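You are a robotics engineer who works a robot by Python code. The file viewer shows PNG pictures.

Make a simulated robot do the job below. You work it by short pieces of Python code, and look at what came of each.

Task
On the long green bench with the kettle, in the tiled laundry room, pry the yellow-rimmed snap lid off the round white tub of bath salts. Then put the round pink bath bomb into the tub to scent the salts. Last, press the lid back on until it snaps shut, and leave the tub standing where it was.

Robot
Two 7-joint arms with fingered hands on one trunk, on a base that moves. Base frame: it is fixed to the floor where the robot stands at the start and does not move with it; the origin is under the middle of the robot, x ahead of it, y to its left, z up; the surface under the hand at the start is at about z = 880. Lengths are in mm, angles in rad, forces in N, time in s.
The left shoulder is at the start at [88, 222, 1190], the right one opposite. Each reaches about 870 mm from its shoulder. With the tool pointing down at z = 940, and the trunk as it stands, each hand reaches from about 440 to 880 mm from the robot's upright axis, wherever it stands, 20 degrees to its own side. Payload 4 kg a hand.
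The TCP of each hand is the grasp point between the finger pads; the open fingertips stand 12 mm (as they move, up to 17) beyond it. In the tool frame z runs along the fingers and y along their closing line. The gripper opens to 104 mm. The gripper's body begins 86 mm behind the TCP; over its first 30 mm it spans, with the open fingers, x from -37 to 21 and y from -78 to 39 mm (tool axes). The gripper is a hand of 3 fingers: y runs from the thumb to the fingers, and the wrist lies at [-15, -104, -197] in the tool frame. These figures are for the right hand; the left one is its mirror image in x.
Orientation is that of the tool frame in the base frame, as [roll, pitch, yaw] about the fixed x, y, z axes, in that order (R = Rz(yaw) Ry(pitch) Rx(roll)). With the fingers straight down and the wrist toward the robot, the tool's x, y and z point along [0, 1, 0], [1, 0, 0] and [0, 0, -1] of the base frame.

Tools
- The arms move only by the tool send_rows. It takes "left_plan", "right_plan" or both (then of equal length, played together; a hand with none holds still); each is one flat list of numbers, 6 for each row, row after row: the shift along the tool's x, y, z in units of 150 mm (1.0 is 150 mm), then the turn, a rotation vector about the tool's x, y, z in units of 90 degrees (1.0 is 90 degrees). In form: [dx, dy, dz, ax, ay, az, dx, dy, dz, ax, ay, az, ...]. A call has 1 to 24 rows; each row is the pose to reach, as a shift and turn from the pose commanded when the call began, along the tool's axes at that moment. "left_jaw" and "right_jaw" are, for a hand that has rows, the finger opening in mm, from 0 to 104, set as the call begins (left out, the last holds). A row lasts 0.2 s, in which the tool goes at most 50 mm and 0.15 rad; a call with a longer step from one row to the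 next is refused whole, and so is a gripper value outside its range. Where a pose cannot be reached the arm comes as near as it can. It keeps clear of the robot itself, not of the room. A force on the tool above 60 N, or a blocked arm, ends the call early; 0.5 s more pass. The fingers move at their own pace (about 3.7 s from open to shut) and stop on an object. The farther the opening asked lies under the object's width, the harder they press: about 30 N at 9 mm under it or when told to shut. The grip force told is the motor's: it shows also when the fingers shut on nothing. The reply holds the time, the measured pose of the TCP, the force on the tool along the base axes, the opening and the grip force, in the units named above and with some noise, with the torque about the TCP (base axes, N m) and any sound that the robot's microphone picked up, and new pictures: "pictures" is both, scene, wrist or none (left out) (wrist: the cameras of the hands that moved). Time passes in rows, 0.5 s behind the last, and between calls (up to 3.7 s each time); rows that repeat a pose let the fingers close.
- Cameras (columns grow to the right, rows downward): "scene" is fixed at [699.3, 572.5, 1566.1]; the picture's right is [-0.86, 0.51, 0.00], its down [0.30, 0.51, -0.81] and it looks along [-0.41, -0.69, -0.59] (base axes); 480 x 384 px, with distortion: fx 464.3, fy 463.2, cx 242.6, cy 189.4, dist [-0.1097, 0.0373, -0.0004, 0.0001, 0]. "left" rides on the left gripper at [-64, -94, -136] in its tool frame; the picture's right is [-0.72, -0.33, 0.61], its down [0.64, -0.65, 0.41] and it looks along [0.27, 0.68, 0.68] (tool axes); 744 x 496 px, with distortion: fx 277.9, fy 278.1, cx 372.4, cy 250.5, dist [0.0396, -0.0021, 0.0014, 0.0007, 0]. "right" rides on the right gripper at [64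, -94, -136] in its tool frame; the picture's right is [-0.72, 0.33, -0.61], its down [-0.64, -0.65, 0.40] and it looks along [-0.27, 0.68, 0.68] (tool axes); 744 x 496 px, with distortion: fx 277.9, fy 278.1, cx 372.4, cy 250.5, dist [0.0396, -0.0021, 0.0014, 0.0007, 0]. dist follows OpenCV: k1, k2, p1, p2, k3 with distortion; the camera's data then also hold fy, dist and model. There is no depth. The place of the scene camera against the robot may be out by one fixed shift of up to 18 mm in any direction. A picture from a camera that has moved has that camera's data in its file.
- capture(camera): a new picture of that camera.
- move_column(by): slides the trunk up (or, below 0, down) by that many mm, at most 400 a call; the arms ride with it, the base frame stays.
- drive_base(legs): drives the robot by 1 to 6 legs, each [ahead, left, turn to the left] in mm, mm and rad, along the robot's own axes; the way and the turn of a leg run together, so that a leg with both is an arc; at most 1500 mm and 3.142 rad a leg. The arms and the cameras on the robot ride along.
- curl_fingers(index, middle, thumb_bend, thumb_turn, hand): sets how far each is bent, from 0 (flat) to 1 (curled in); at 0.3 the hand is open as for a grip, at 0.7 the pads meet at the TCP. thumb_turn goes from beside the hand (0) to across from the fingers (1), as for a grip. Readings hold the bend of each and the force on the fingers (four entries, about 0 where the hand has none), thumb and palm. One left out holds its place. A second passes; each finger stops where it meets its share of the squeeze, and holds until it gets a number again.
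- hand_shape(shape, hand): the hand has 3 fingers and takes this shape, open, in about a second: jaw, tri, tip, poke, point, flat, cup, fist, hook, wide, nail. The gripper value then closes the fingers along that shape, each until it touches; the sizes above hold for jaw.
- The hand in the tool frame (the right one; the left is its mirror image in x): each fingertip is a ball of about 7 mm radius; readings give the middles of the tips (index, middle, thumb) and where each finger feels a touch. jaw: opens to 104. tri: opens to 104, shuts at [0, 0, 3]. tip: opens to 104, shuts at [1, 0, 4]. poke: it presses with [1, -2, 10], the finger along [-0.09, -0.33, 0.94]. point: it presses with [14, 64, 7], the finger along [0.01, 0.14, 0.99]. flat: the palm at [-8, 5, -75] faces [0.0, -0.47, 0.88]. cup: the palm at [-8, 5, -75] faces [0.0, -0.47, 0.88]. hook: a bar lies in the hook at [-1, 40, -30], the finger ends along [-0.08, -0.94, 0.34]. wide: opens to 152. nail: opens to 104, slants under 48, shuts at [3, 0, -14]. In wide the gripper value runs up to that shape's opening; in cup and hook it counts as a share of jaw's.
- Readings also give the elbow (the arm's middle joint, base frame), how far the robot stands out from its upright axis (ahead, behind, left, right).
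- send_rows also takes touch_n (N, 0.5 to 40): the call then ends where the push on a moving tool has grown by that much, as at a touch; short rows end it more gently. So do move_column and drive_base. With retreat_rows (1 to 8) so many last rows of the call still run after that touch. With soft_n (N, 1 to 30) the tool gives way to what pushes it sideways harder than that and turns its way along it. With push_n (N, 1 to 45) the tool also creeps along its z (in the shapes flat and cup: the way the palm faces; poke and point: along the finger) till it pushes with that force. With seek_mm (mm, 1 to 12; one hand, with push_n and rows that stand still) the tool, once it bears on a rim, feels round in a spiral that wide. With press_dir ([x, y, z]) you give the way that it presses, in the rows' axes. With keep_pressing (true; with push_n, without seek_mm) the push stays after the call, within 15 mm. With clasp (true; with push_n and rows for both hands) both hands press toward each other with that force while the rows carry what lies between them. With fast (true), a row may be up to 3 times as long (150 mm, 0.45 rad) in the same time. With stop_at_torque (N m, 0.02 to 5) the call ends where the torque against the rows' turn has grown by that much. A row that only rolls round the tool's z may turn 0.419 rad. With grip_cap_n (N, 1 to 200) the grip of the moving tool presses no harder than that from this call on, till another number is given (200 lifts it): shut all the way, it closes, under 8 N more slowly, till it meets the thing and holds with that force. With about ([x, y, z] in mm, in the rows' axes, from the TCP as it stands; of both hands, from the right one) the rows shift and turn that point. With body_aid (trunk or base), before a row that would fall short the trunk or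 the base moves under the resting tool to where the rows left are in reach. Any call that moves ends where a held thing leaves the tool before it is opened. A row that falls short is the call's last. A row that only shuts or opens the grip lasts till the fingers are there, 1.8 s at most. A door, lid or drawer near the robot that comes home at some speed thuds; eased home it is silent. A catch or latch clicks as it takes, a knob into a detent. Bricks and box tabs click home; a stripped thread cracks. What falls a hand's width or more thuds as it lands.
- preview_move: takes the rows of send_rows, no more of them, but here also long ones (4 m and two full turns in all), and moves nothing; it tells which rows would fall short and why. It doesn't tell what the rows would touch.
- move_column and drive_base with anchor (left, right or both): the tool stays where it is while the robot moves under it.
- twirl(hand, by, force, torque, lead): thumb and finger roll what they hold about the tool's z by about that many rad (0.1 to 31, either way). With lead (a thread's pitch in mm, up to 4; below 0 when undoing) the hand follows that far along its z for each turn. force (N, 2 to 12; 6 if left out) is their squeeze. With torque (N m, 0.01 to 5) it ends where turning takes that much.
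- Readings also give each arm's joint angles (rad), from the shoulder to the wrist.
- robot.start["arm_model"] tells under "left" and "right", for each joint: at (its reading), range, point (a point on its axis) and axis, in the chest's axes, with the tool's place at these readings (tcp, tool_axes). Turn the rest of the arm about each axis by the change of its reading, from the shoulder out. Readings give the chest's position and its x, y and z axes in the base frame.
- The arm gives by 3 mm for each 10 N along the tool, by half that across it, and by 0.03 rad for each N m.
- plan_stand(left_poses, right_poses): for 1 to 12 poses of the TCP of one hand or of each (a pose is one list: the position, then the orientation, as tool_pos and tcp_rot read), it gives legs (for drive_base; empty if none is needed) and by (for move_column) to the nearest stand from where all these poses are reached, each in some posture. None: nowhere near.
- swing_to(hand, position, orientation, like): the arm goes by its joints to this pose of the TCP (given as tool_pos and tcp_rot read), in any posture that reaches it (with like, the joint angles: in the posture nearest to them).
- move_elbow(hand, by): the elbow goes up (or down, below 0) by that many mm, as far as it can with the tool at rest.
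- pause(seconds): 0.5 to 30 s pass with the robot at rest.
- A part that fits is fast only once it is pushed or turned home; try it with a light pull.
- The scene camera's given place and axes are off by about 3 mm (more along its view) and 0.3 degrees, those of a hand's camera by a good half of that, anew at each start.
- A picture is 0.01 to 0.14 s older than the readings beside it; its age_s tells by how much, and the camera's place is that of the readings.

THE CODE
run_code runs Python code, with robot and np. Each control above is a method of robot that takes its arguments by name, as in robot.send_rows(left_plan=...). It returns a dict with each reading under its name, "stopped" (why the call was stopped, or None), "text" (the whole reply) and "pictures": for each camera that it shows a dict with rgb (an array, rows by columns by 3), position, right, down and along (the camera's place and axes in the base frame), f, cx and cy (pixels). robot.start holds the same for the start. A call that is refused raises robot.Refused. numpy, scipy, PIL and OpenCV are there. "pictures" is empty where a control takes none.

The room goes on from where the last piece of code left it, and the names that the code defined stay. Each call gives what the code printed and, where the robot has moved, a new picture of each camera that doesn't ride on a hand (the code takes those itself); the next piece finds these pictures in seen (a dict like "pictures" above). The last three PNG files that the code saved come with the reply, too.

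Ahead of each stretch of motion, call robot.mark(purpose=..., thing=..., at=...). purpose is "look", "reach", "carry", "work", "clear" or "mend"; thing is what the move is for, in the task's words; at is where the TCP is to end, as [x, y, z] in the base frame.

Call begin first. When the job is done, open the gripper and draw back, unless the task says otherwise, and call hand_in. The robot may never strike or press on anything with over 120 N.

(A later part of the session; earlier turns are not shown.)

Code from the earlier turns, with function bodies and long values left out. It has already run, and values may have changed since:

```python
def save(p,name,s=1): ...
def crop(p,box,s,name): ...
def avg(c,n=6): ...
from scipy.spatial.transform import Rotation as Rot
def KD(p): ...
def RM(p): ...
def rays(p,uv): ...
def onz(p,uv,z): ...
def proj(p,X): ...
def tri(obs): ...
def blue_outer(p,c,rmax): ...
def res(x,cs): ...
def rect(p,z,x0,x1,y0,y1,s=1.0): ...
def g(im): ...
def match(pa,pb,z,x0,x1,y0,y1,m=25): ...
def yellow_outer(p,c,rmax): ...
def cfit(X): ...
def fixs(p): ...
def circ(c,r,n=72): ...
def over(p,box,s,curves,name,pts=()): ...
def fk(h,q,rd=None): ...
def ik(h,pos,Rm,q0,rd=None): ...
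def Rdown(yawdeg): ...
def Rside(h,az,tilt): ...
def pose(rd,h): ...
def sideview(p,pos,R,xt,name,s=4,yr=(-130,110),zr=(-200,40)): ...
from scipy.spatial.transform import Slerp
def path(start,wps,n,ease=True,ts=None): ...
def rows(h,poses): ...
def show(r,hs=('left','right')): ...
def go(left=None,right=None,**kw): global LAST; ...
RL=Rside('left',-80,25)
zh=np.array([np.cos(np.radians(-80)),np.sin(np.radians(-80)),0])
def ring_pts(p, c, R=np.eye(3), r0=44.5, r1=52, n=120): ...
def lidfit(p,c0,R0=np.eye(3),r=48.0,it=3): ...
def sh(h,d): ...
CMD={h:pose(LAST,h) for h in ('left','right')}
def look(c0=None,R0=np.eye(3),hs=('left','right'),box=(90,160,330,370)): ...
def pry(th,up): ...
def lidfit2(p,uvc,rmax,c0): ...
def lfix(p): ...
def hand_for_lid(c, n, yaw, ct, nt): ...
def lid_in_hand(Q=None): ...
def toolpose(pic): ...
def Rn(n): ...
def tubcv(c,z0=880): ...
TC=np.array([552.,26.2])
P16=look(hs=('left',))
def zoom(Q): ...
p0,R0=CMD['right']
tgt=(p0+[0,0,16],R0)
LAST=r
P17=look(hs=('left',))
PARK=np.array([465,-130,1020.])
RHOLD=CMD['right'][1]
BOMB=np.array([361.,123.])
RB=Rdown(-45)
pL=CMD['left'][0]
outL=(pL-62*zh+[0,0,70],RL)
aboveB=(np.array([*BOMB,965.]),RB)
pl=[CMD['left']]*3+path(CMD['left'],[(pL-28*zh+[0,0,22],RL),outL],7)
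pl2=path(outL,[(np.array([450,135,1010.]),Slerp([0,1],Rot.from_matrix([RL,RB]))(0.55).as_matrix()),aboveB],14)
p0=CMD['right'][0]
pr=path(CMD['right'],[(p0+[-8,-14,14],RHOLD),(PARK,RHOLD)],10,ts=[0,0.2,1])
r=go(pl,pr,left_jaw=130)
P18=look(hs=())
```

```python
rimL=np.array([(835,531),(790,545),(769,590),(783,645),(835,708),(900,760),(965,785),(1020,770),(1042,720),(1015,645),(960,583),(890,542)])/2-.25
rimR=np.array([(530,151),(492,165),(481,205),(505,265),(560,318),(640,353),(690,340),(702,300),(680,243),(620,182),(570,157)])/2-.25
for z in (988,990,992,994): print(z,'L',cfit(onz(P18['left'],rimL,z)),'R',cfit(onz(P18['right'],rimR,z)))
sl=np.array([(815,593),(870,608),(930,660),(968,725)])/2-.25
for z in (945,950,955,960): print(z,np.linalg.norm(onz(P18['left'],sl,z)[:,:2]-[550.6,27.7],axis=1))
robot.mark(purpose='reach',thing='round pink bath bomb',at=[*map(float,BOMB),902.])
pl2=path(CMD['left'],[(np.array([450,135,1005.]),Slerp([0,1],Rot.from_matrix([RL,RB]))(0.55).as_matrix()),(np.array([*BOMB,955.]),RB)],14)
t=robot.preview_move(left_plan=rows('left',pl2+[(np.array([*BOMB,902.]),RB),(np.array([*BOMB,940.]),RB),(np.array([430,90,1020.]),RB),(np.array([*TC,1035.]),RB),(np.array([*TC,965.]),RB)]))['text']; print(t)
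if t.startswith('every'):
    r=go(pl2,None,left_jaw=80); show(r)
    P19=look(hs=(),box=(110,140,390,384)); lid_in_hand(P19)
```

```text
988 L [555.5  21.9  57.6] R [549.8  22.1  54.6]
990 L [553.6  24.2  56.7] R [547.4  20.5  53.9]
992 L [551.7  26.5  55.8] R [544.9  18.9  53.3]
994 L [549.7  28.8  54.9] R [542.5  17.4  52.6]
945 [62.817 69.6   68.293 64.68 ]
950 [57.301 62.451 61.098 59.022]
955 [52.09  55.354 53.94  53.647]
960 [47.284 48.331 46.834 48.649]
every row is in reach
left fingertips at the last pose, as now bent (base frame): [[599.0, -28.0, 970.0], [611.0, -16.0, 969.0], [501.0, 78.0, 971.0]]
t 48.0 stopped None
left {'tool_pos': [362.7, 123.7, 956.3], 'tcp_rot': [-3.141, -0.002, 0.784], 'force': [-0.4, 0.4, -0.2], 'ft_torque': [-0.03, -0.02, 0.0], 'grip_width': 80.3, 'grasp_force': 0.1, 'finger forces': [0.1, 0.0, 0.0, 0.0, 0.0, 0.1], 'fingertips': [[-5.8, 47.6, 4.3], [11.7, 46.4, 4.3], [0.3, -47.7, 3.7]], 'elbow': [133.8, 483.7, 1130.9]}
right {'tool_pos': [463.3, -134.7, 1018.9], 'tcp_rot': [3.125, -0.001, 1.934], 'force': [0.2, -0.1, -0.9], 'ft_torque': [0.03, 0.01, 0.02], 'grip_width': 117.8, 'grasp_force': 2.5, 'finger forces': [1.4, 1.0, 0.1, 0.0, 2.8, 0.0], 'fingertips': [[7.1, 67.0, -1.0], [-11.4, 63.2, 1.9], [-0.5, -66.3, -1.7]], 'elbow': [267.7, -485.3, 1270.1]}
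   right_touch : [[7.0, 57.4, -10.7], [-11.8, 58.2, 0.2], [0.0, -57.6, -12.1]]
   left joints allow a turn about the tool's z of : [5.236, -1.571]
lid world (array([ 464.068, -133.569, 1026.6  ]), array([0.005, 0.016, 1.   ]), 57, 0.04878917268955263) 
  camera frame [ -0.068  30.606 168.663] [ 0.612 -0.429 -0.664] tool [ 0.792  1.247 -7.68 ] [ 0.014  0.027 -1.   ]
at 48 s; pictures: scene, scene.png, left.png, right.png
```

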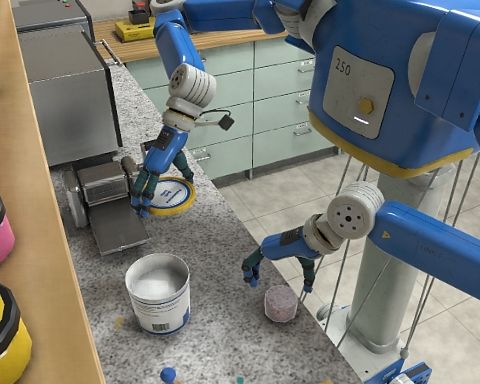

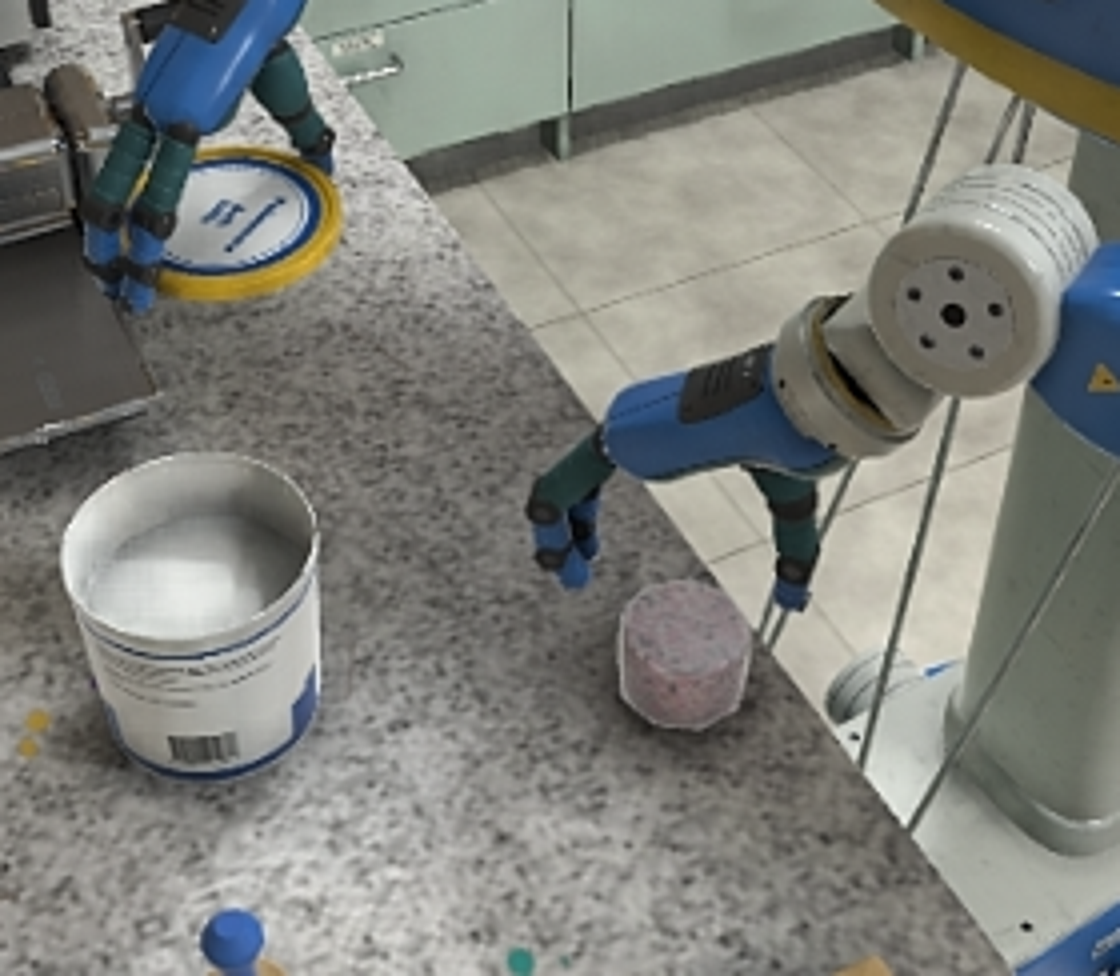

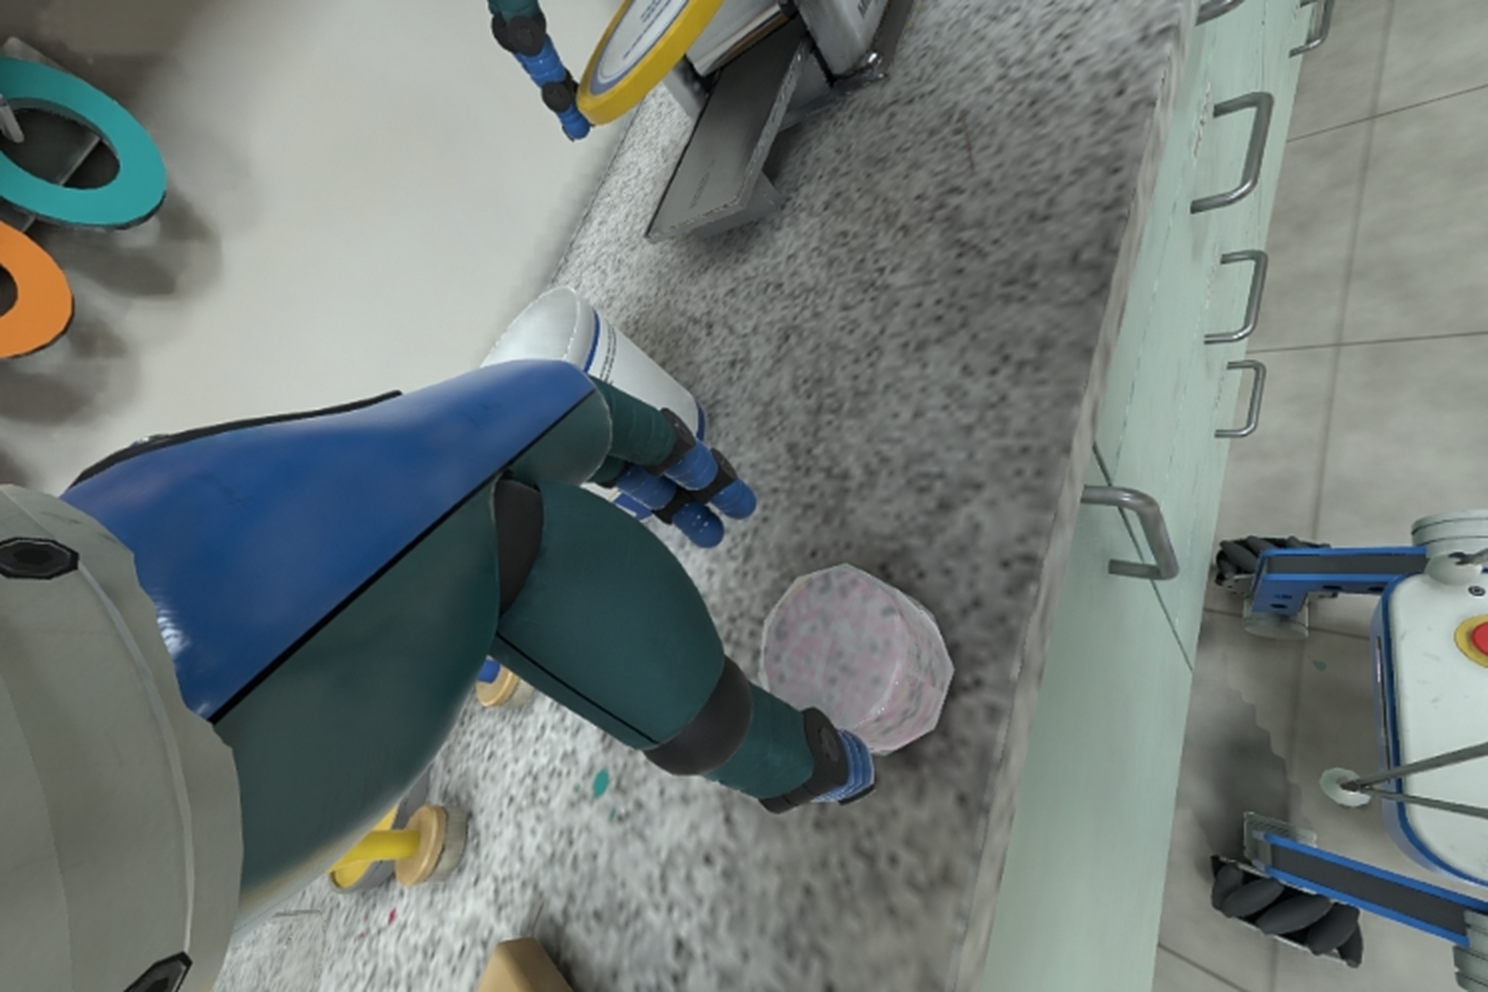

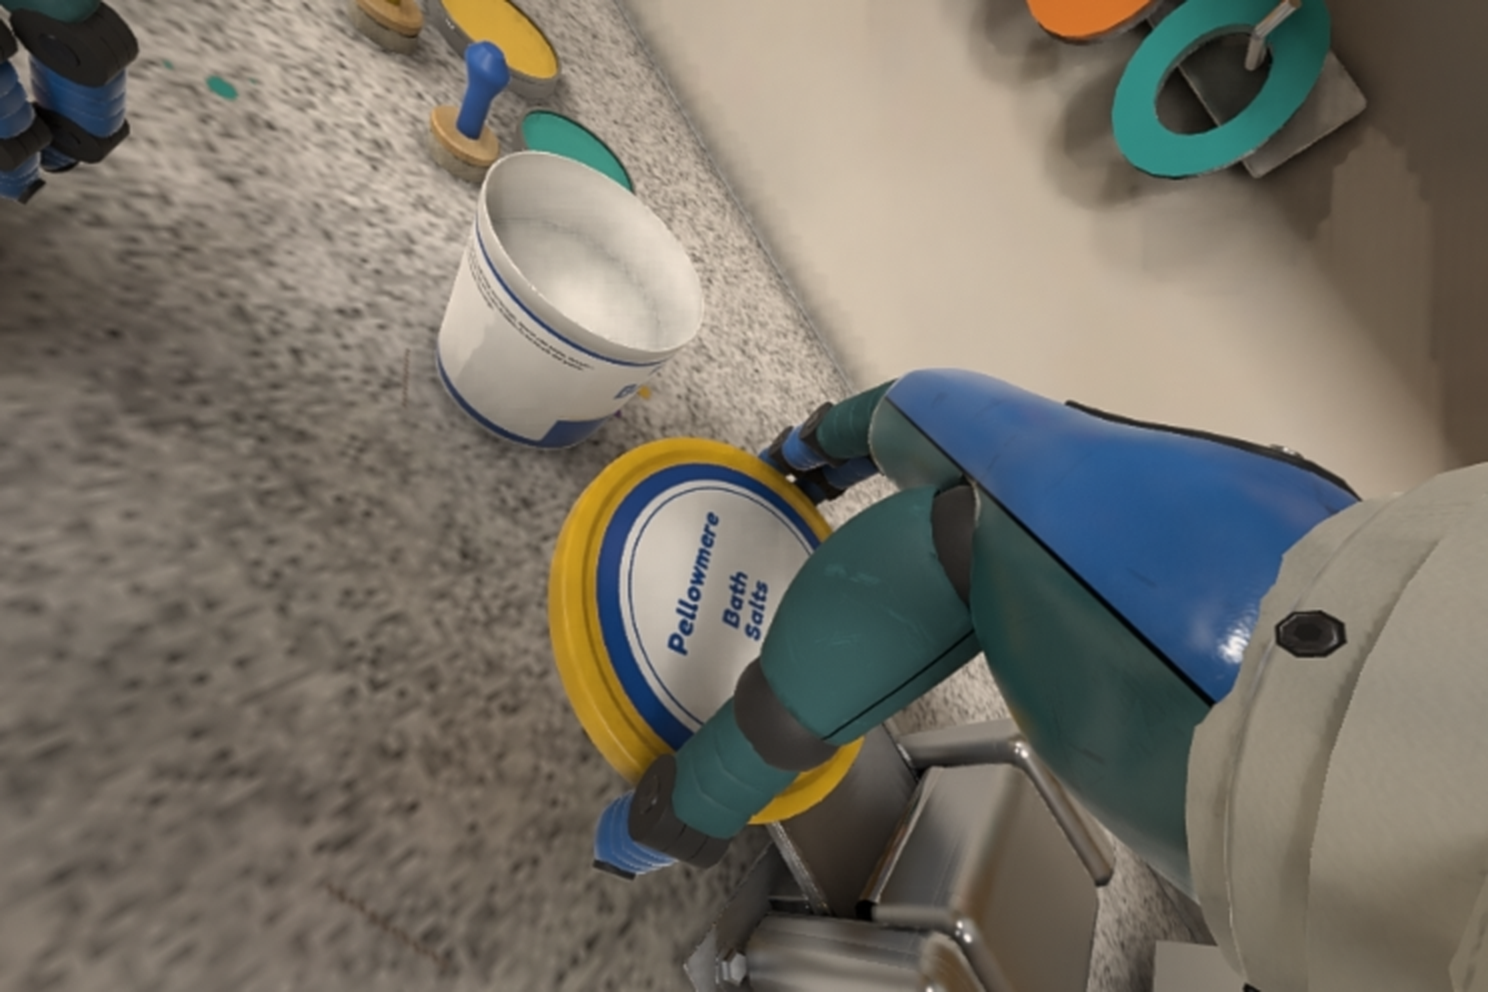

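```python
over(P19['left'],(365,265,495,395),8,[circ([*BOMB,917],27.5),circ([*BOMB,883],27.5)],'a.png')
q=dict(P19['scene']); q['position']=q['position']+np.array([11,-4,0])
over(q,(250,275,310,335),14,[circ([*BOMB,914],27.5),circ([*BOMB,880],27.5)],'b.png')
crop(P19['left'],(365,265,495,395),8,'c.png')
```

```text
at 48 s; pictures: a.png, b.png, c.png
```

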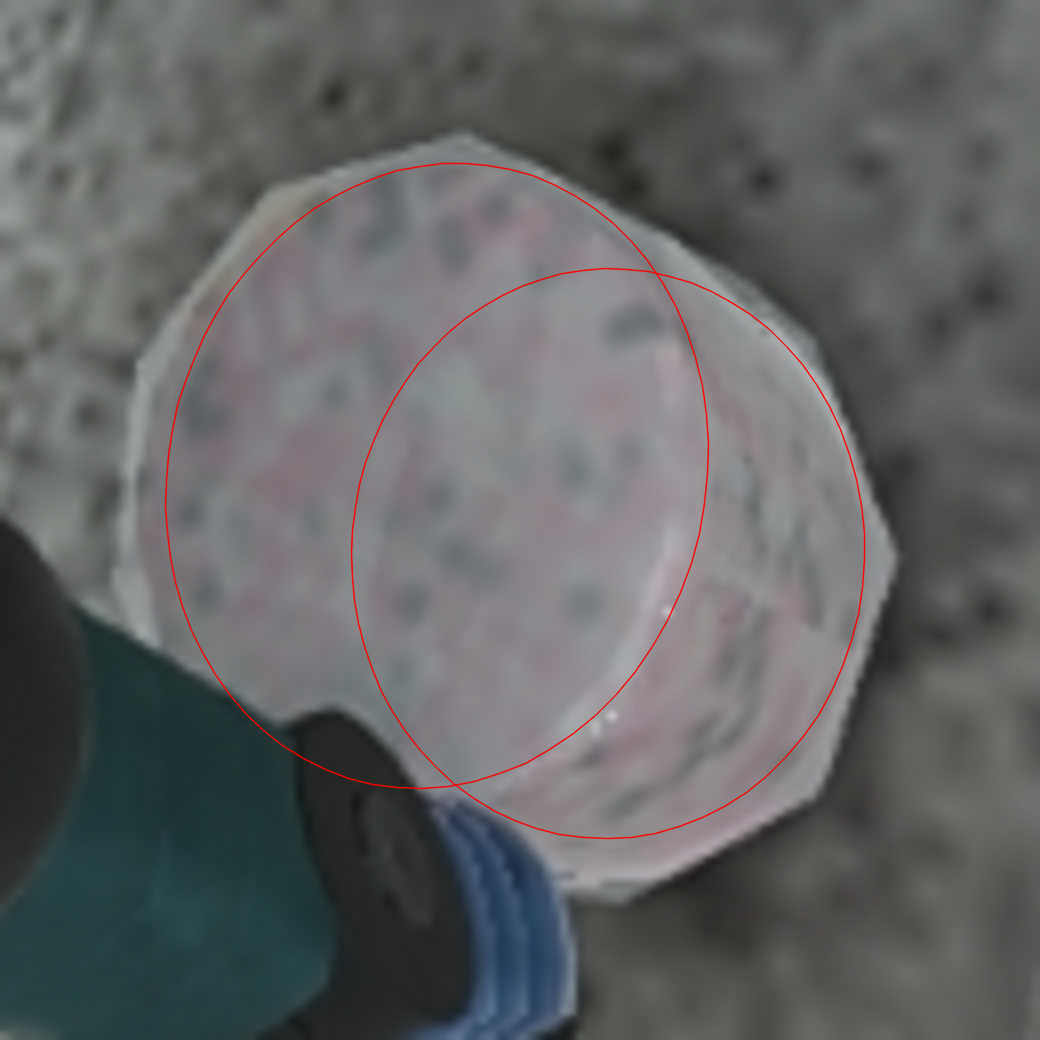

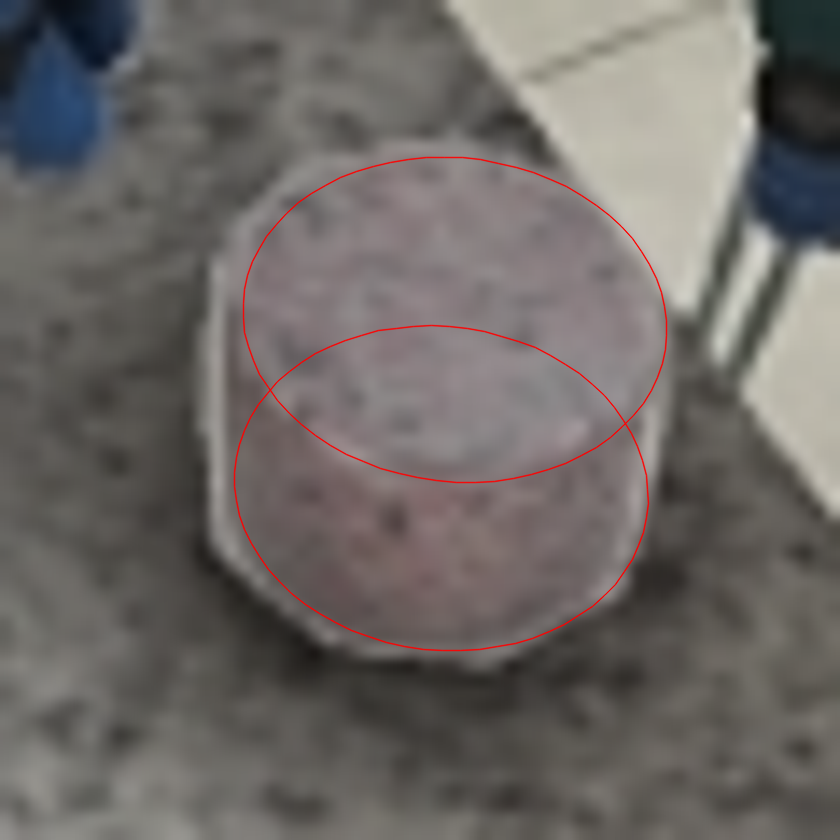

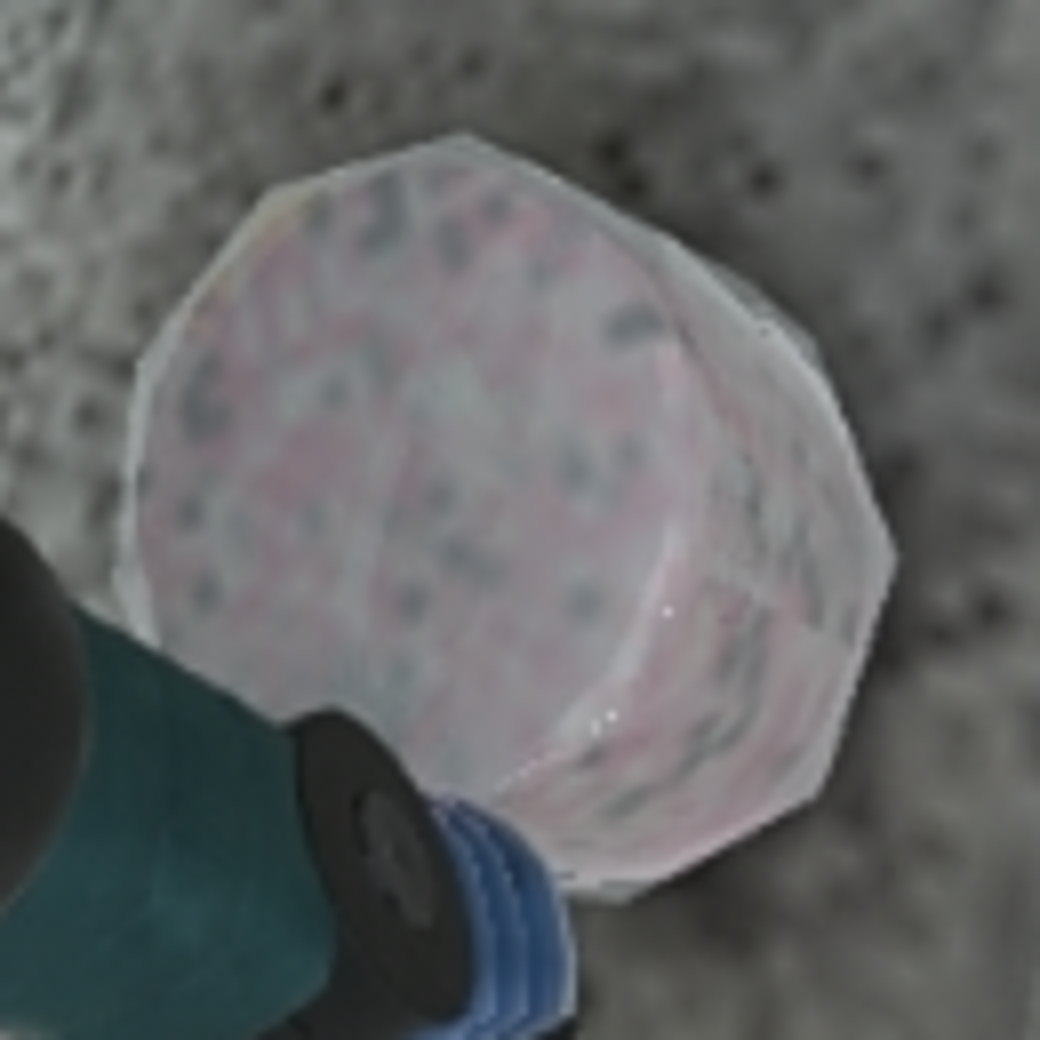

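```python
BOMB=np.array([361.5,124.]); GB=(np.array([*BOMB,913.])-1.3*RB[:,0],RB)
m=pose(LAST,'left'); CMD['left']=((CMD['left'][0]+m[0])/2,CMD['left'][1])
robot.mark(purpose='reach',thing='round pink bath bomb',at=[float(v) for v in GB[0]])
r=go(path(CMD['left'],[GB],4),None,left_jaw=72,grip_cap_n=10); show(r,['left'])
if abs(r['left_tool_pos'][2]-912.5)<3:
    r=go([GB],None,left_jaw=46,grip_cap_n=10); show(r)
P20=look(hs=(),box=(110,140,390,384))
```

```text
t 49.2 stopped None
left {'tool_pos': [359.9, 122.1, 911.7], 'tcp_rot': [-3.141, 0.0, 0.784], 'force': [-0.4, -0.5, 0.0], 'ft_torque': [-0.03, -0.02, 0.0], 'grip_width': 71.2, 'grasp_force': 0.0, 'finger forces': [0.0, 0.0, 0.0, 0.1, 0.1, 0.0], 'fingertips': [[-6.2, 42.7, 4.1], [10.6, 43.0, 4.8], [-0.2, -44.4, 3.5]], 'elbow': [120.3, 475.8, 1113.0]}
   right_touch : [[7.3, 57.7, -10.4], [-10.3, 58.5, 0.2], [-0.1, -58.6, -12.1]]
   left joints allow a turn about the tool's z of : [5.236, -1.745]
t 50.4 stopped None
left {'tool_pos': [360.0, 121.9, 912.2], 'tcp_rot': [3.14, 0.0, 0.784], 'force': [0.9, -0.6, 0.2], 'ft_torque': [-0.05, -0.06, -0.01], 'grip_width': 47.9, 'grasp_force': 9.8, 'finger forces': [4.7, 3.4, 0.0, 0.0, 8.1, 0.0], 'fingertips': [[-5.5, 31.3, 3.9], [10.8, 32.1, 4.2], [0.0, -31.7, 4.1]], 'elbow': [120.3, 475.8, 1113.0]}
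right {'tool_pos': [463.3, -134.8, 1018.9], 'tcp_rot': [3.125, -0.001, 1.934], 'force': [-0.1, 0.1, -0.2], 'ft_torque': [0.02, 0.02, -0.02], 'grip_width': 117.8, 'grasp_force': 2.7, 'finger forces': [1.4, 1.1, 0.1, 0.1, 2.7, 0.0], 'fingertips': [[7.1, 67.0, -1.0], [-11.4, 63.2, 1.9], [-0.5, -66.3, -1.7]], 'elbow': [267.7, -485.3, 1270.1]}
   left_mean force : [-0.11, -0.22, 0.01]
   left_touch : [[-4.5, 26.4, 4.0], [10.8, 27.0, 3.3], [-0.1, -26.8, 3.3]]
   right_mean force : [-0.1, -0.12, -0.22]
   right_touch : [[7.1, 57.9, -9.5], [-11.0, 58.0, -0.3], [0.7, -58.0, -12.2]]
   left joints allow a turn about the tool's z of : [5.236, -1.745]
at 50 s; pictures: scene, scene.png, left.png, right.png
```

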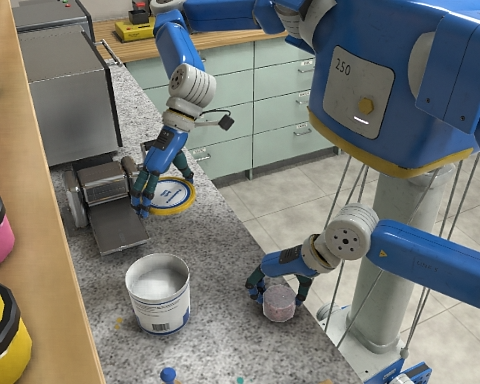

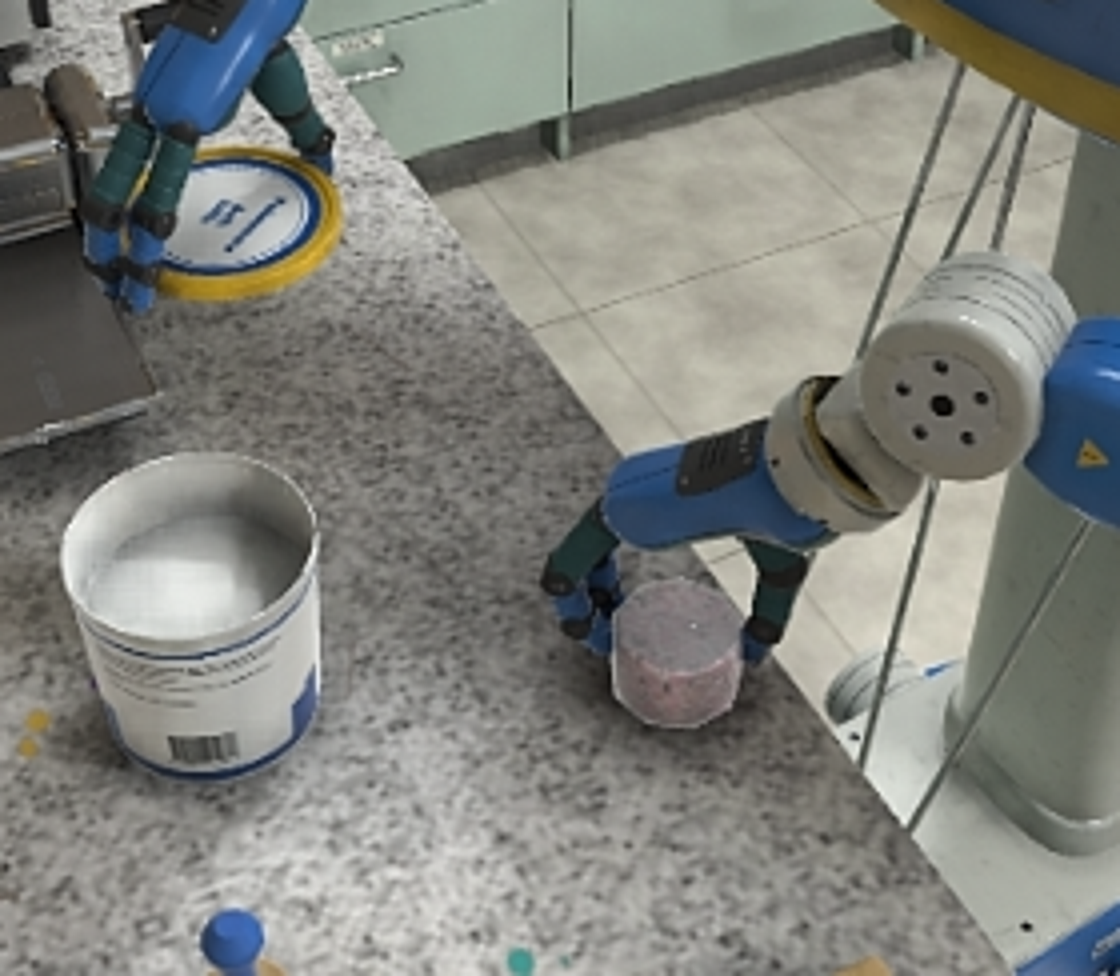

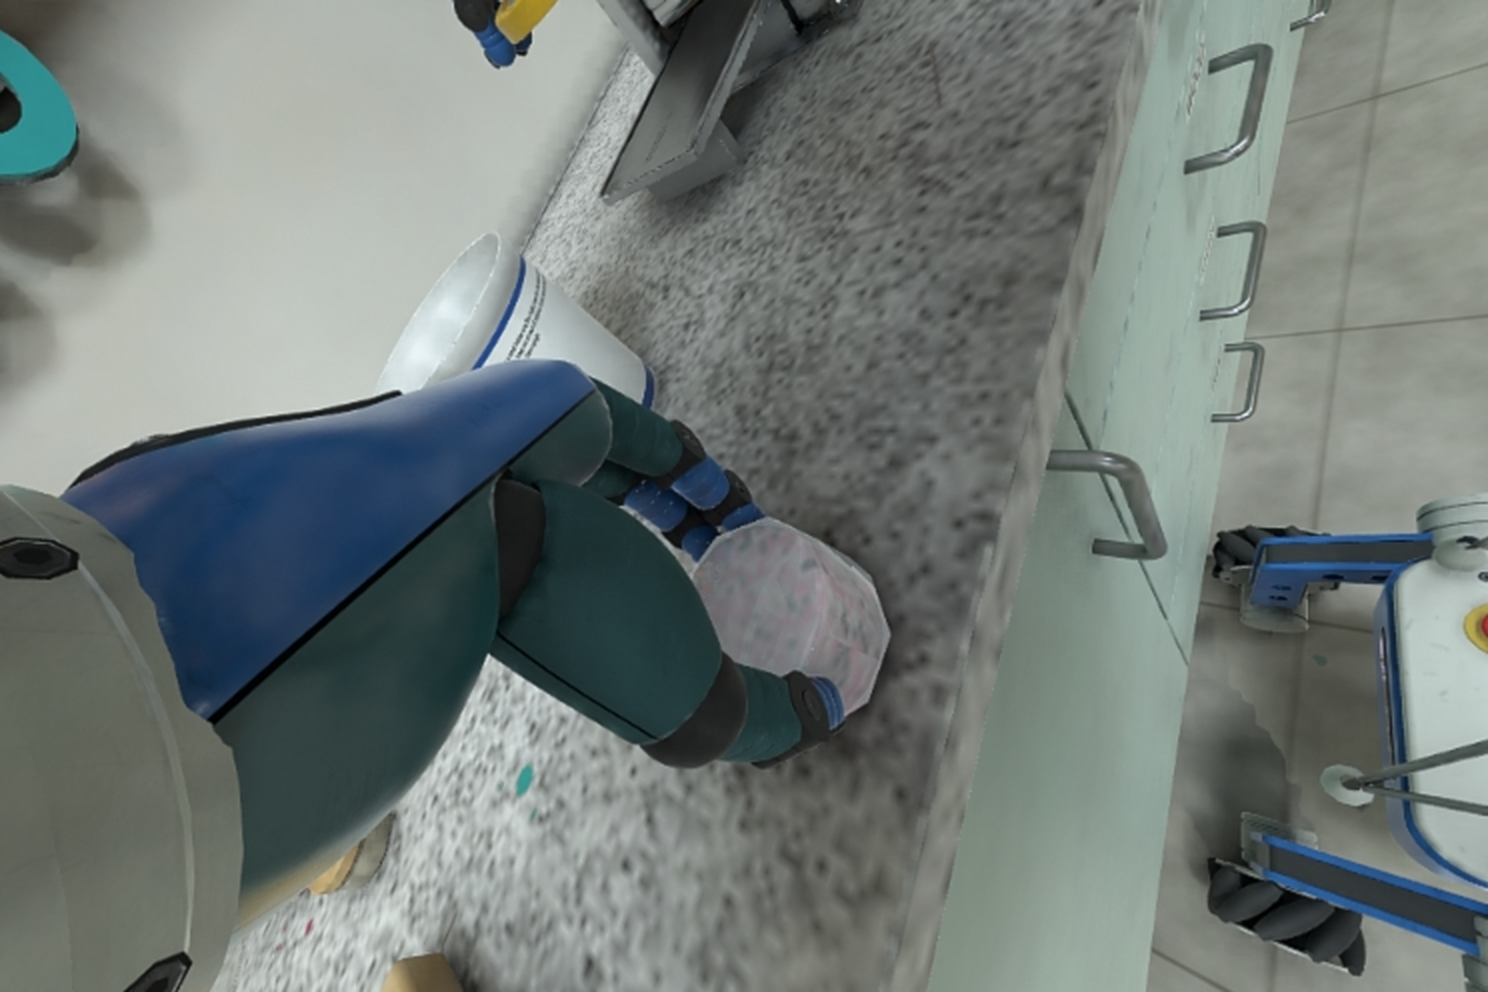

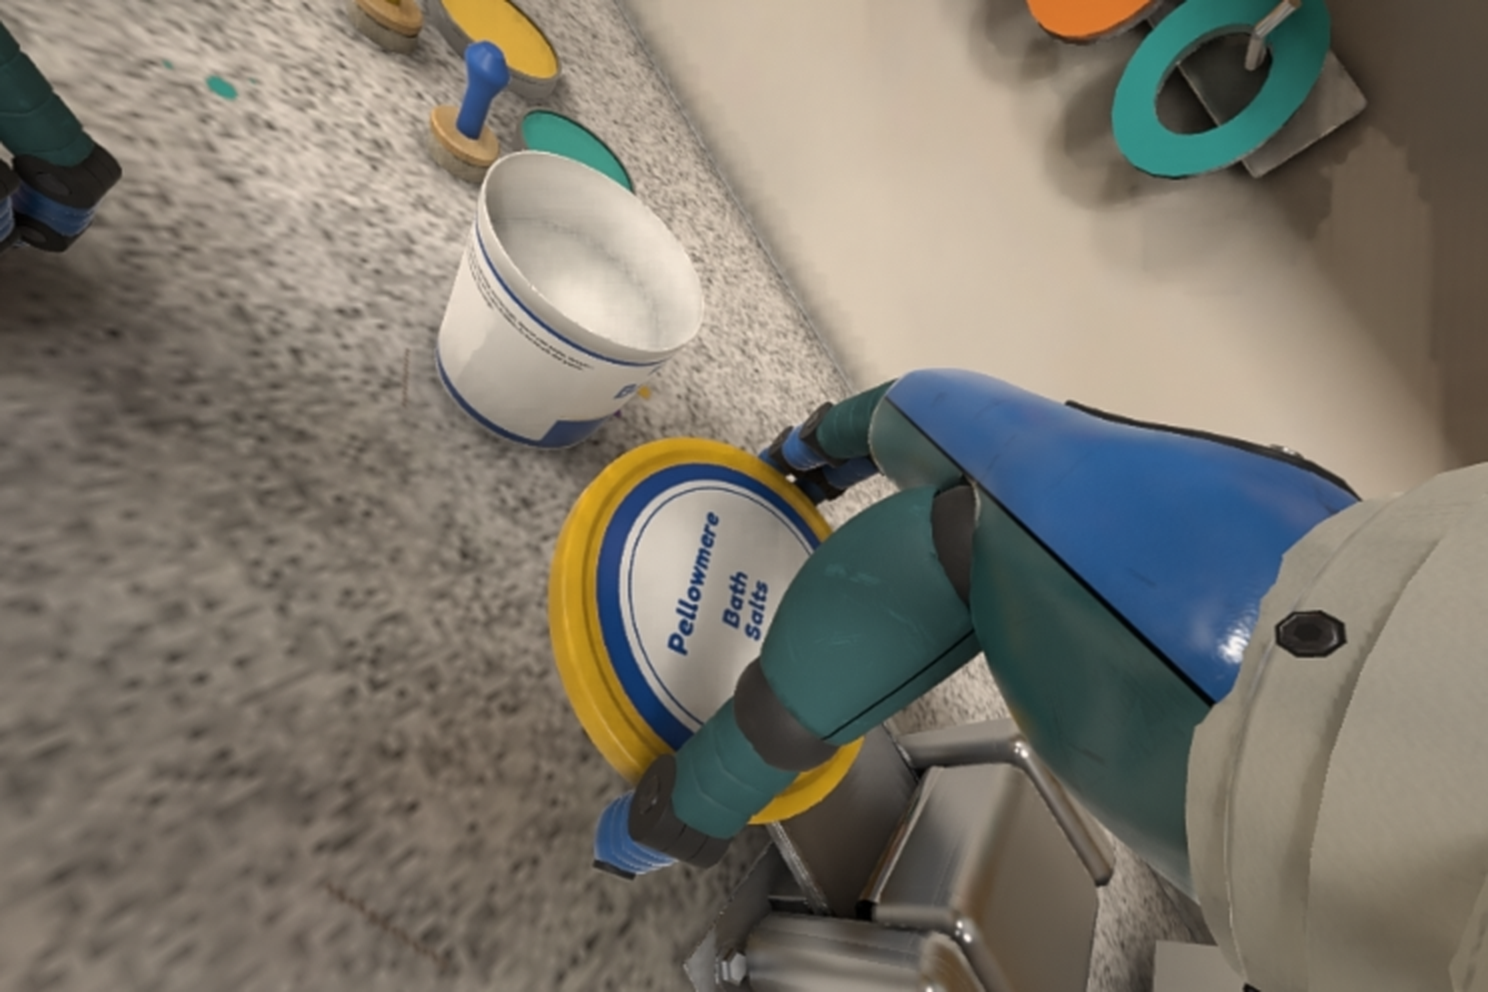

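```python
TL=np.array([550.5,27.5]); D=np.array([*TL,0])+RB@[-2.5,-2.5,0]
robot.mark(purpose='carry',thing='round pink bath bomb',at=[float(D[0]),float(D[1]),987.])
p0=CMD['left'][0]
pl=path(CMD['left'],[(p0+[3,-1,25],RB),(np.array([425,92,1022.]),RB),(np.array([500,55,1046.]),RB),(D+[0,0,1030],RB)],13,ts=[0,0.18,0.5,0.72,1])
r=go(pl,None); show(r)
P21=look(hs=(),box=(90,140,330,350))
over(P21['left'],(280,190,500,410),4,[circ([*TL,992.5],54.5)],'a.png')
```

```text
t 54.1 stopped None
left {'tool_pos': [547.1, 28.4, 1027.8], 'tcp_rot': [-3.141, 0.0, 0.784], 'force': [0.0, 0.5, -2.4], 'ft_torque': [-0.01, 0.03, -0.03], 'grip_width': 48.4, 'grasp_force': 7.1, 'finger forces': [3.4, 3.0, 0.1, 0.0, 6.7, 0.1], 'fingertips': [[-5.5, 31.3, 3.9], [10.8, 32.1, 4.2], [0.0, -31.7, 4.1]], 'elbow': [309.5, 370.8, 1140.8]}
right {'tool_pos': [463.5, -135.3, 1018.8], 'tcp_rot': [3.125, -0.001, 1.934], 'force': [-1.0, 0.2, 0.4], 'ft_torque': [0.0, 0.0, 0.03], 'grip_width': 117.8, 'grasp_force': 2.7, 'finger forces': [1.4, 1.1, 0.0, 0.1, 2.7, 0.0], 'fingertips': [[7.1, 67.0, -1.0], [-11.4, 63.2, 1.9], [-0.5, -66.3, -1.7]], 'elbow': [261.3, -482.4, 1268.2]}
   left_touch : [[-4.2, 26.6, 4.4], [10.9, 26.6, 4.1], [-0.2, -27.2, 3.0]]
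   right_touch : [[7.7, 58.1, -9.9], [-11.1, 58.1, -0.6], [0.2, -57.9, -12.1]]
   left joints allow a turn about the tool's z of : [3.142, -1.222]
at 54 s; pictures: scene, left.png, right.png, a.png
```

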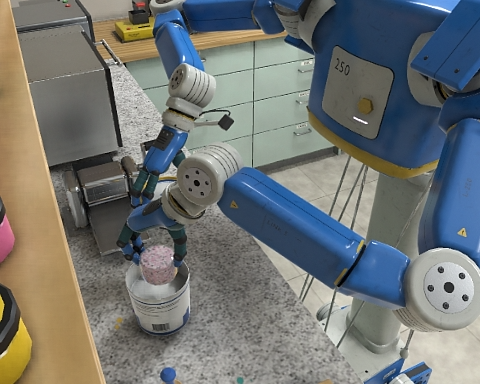

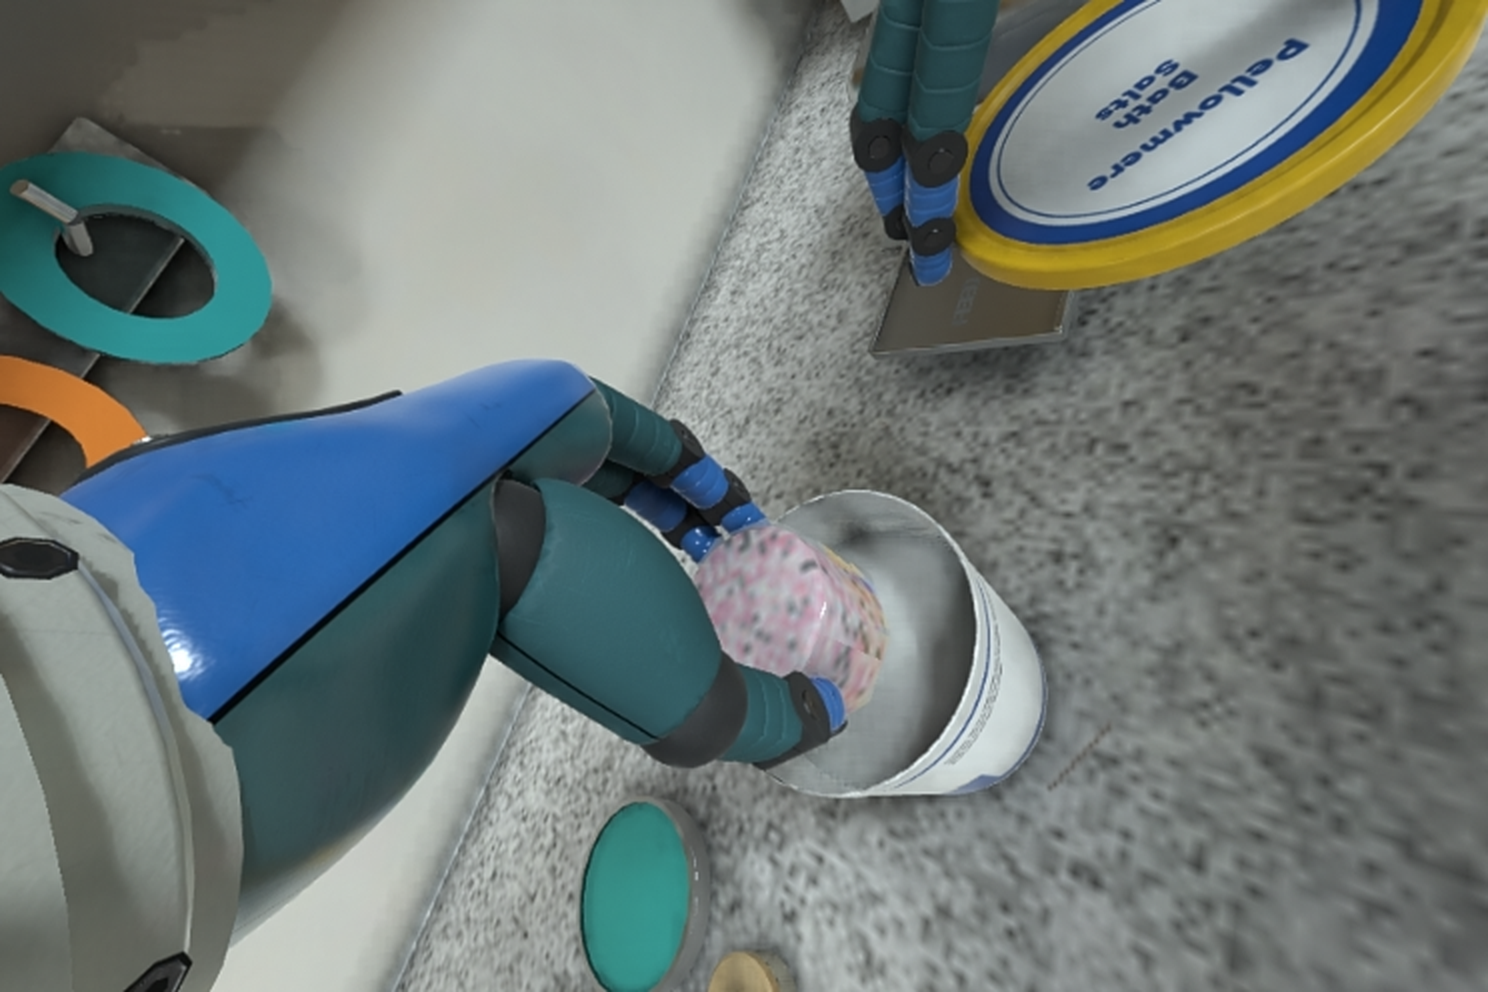

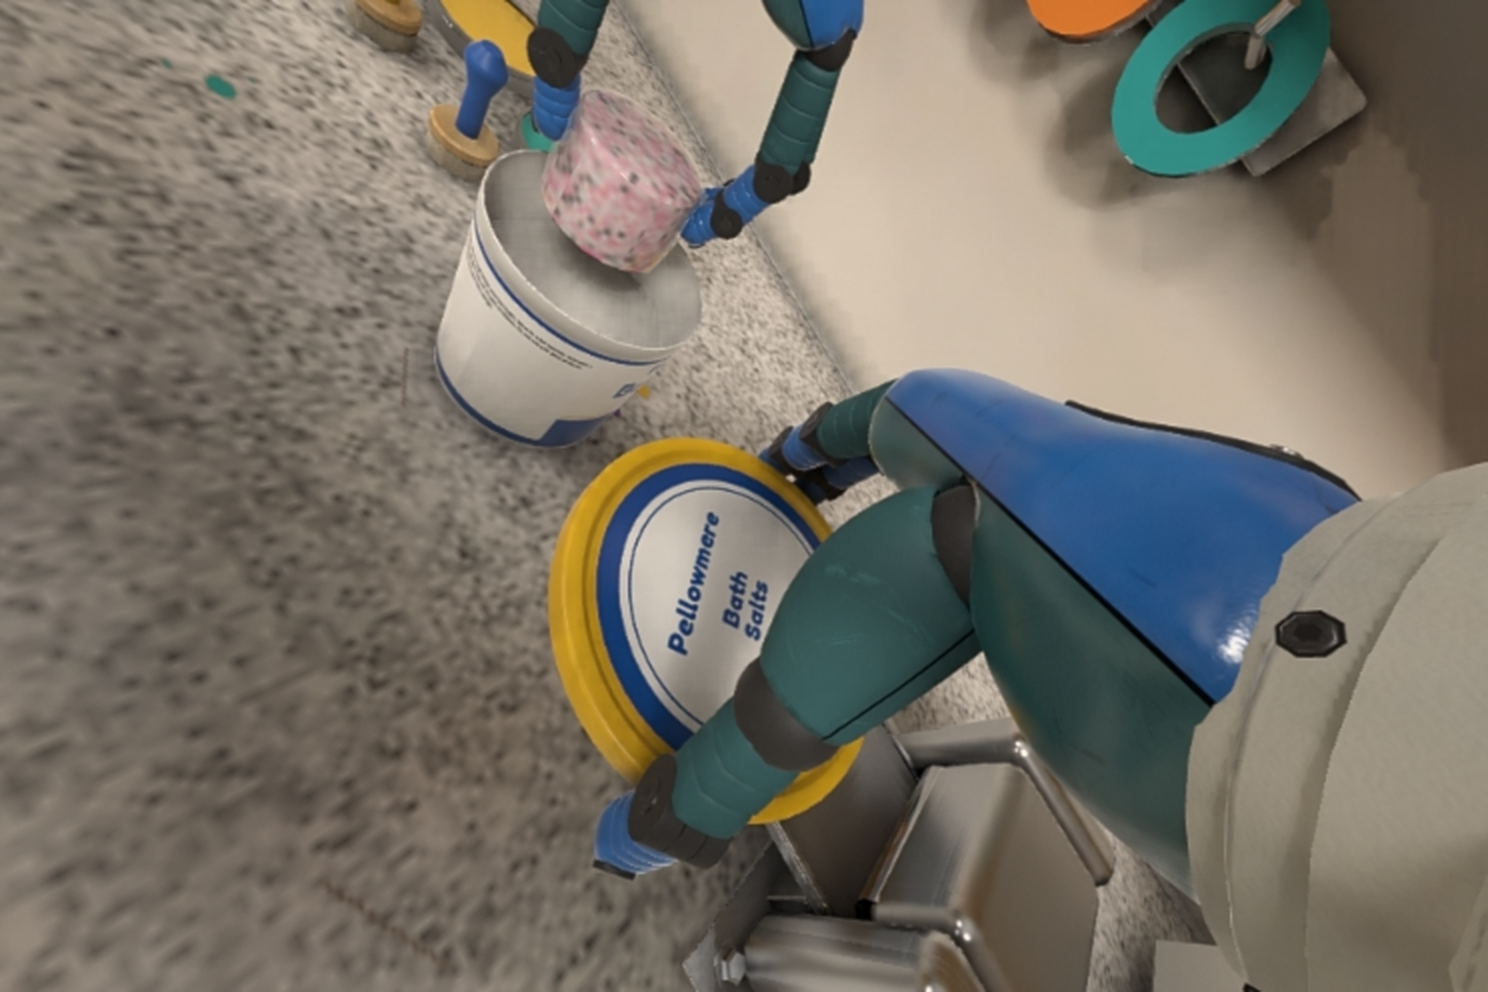

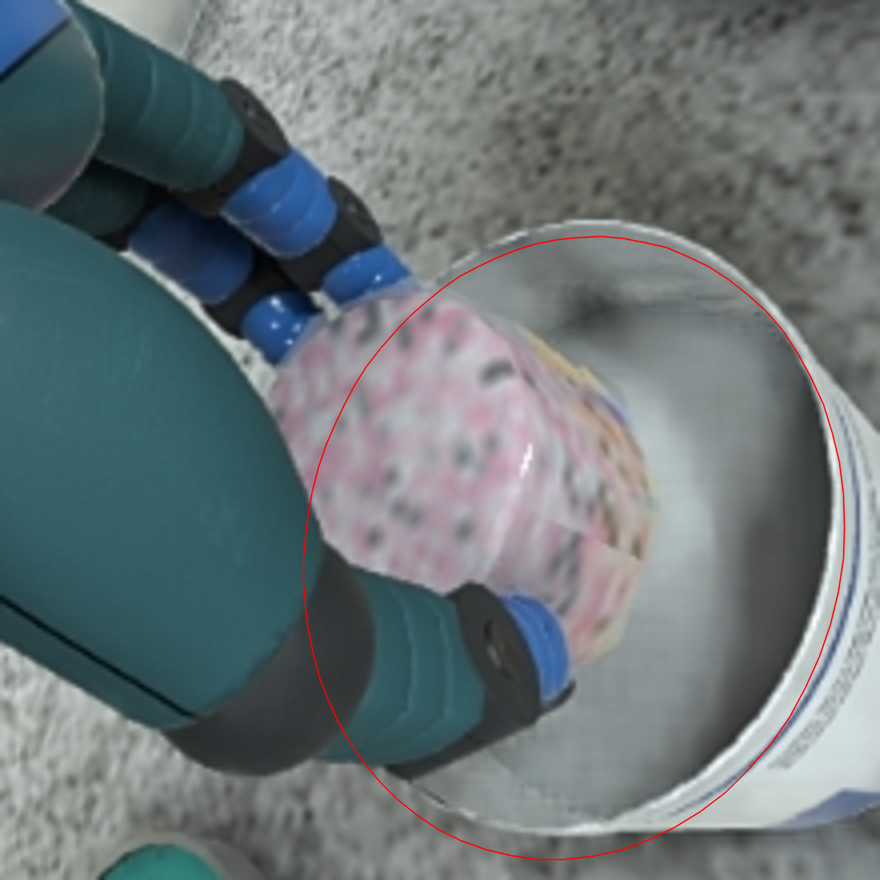

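```python
rim=np.array([(440,275),(510,235),(590,219),(680,237),(770,300),(825,400),(838,520),(805,650),(735,750),(640,820),(550,835),(460,818),(410,790)])/4+[280,190]-0.5
for z in (990,992,994): print(z,cfit(onz(P21['left'],rim,z)))
TL=cfit(onz(P21['left'],rim,992.5))[:2]; D=np.array([*TL,0])+RB@[-2.5,-2.5,0]; print(TL,D)
CMD['left']=((CMD['left'][0]+pose(LAST,'left')[0])/2,CMD['left'][1])
robot.mark(purpose='carry',thing='round pink bath bomb',at=[float(D[0]),float(D[1]),986.])
pl=[(D+[0,0,z],RB) for z in (1018,1008,1000,994,990,986,982,979)]
r=go(pl,None,touch_n=2.0); show(r)
P22=look(hs=(),box=(90,140,330,350))
```

```text
990 [553.6  23.9  55.5]
992 [552.2  24.2  54.9]
994 [550.9  24.5  54.3]
[551.9  24.2] [548.364  24.2     0.   ]
t 56.7 stopped None
left {'tool_pos': [547.8, 24.4, 979.1], 'tcp_rot': [-3.141, -0.002, 0.784], 'force': [-0.3, -0.2, -0.4], 'ft_torque': [-0.02, 0.0, 0.0], 'grip_width': 48.4, 'grasp_force': 7.4, 'finger forces': [3.5, 3.3, 0.0, 0.0, 6.7, 0.0], 'fingertips': [[-5.5, 31.3, 3.9], [10.8, 32.1, 4.2], [0.0, -31.7, 4.1]], 'elbow': [297.1, 365.3, 1123.7]}
right {'tool_pos': [463.3, -135.2, 1018.8], 'tcp_rot': [3.125, -0.001, 1.934], 'force': [-0.2, -0.8, 0.0], 'ft_torque': [0.01, -0.01, -0.01], 'grip_width': 117.8, 'grasp_force': 2.5, 'finger forces': [1.5, 1.1, 0.1, 0.0, 2.7, 0.0], 'fingertips': [[7.1, 67.0, -1.0], [-11.4, 63.2, 1.9], [-0.5, -66.3, -1.7]], 'elbow': [263.2, -485.7, 1272.0]}
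   left_touch : [[-3.5, 26.2, 4.0], [10.3, 28.3, 4.0], [-0.7, -26.9, 2.2]]
   right_touch : [[6.7, 57.8, -9.4], [-11.7, 57.9, -0.2], [0.3, -58.1, -12.6]]
   left joints allow a turn about the tool's z of : [3.142, -1.396]
at 57 s; pictures: scene, scene.png, left.png, right.png
```

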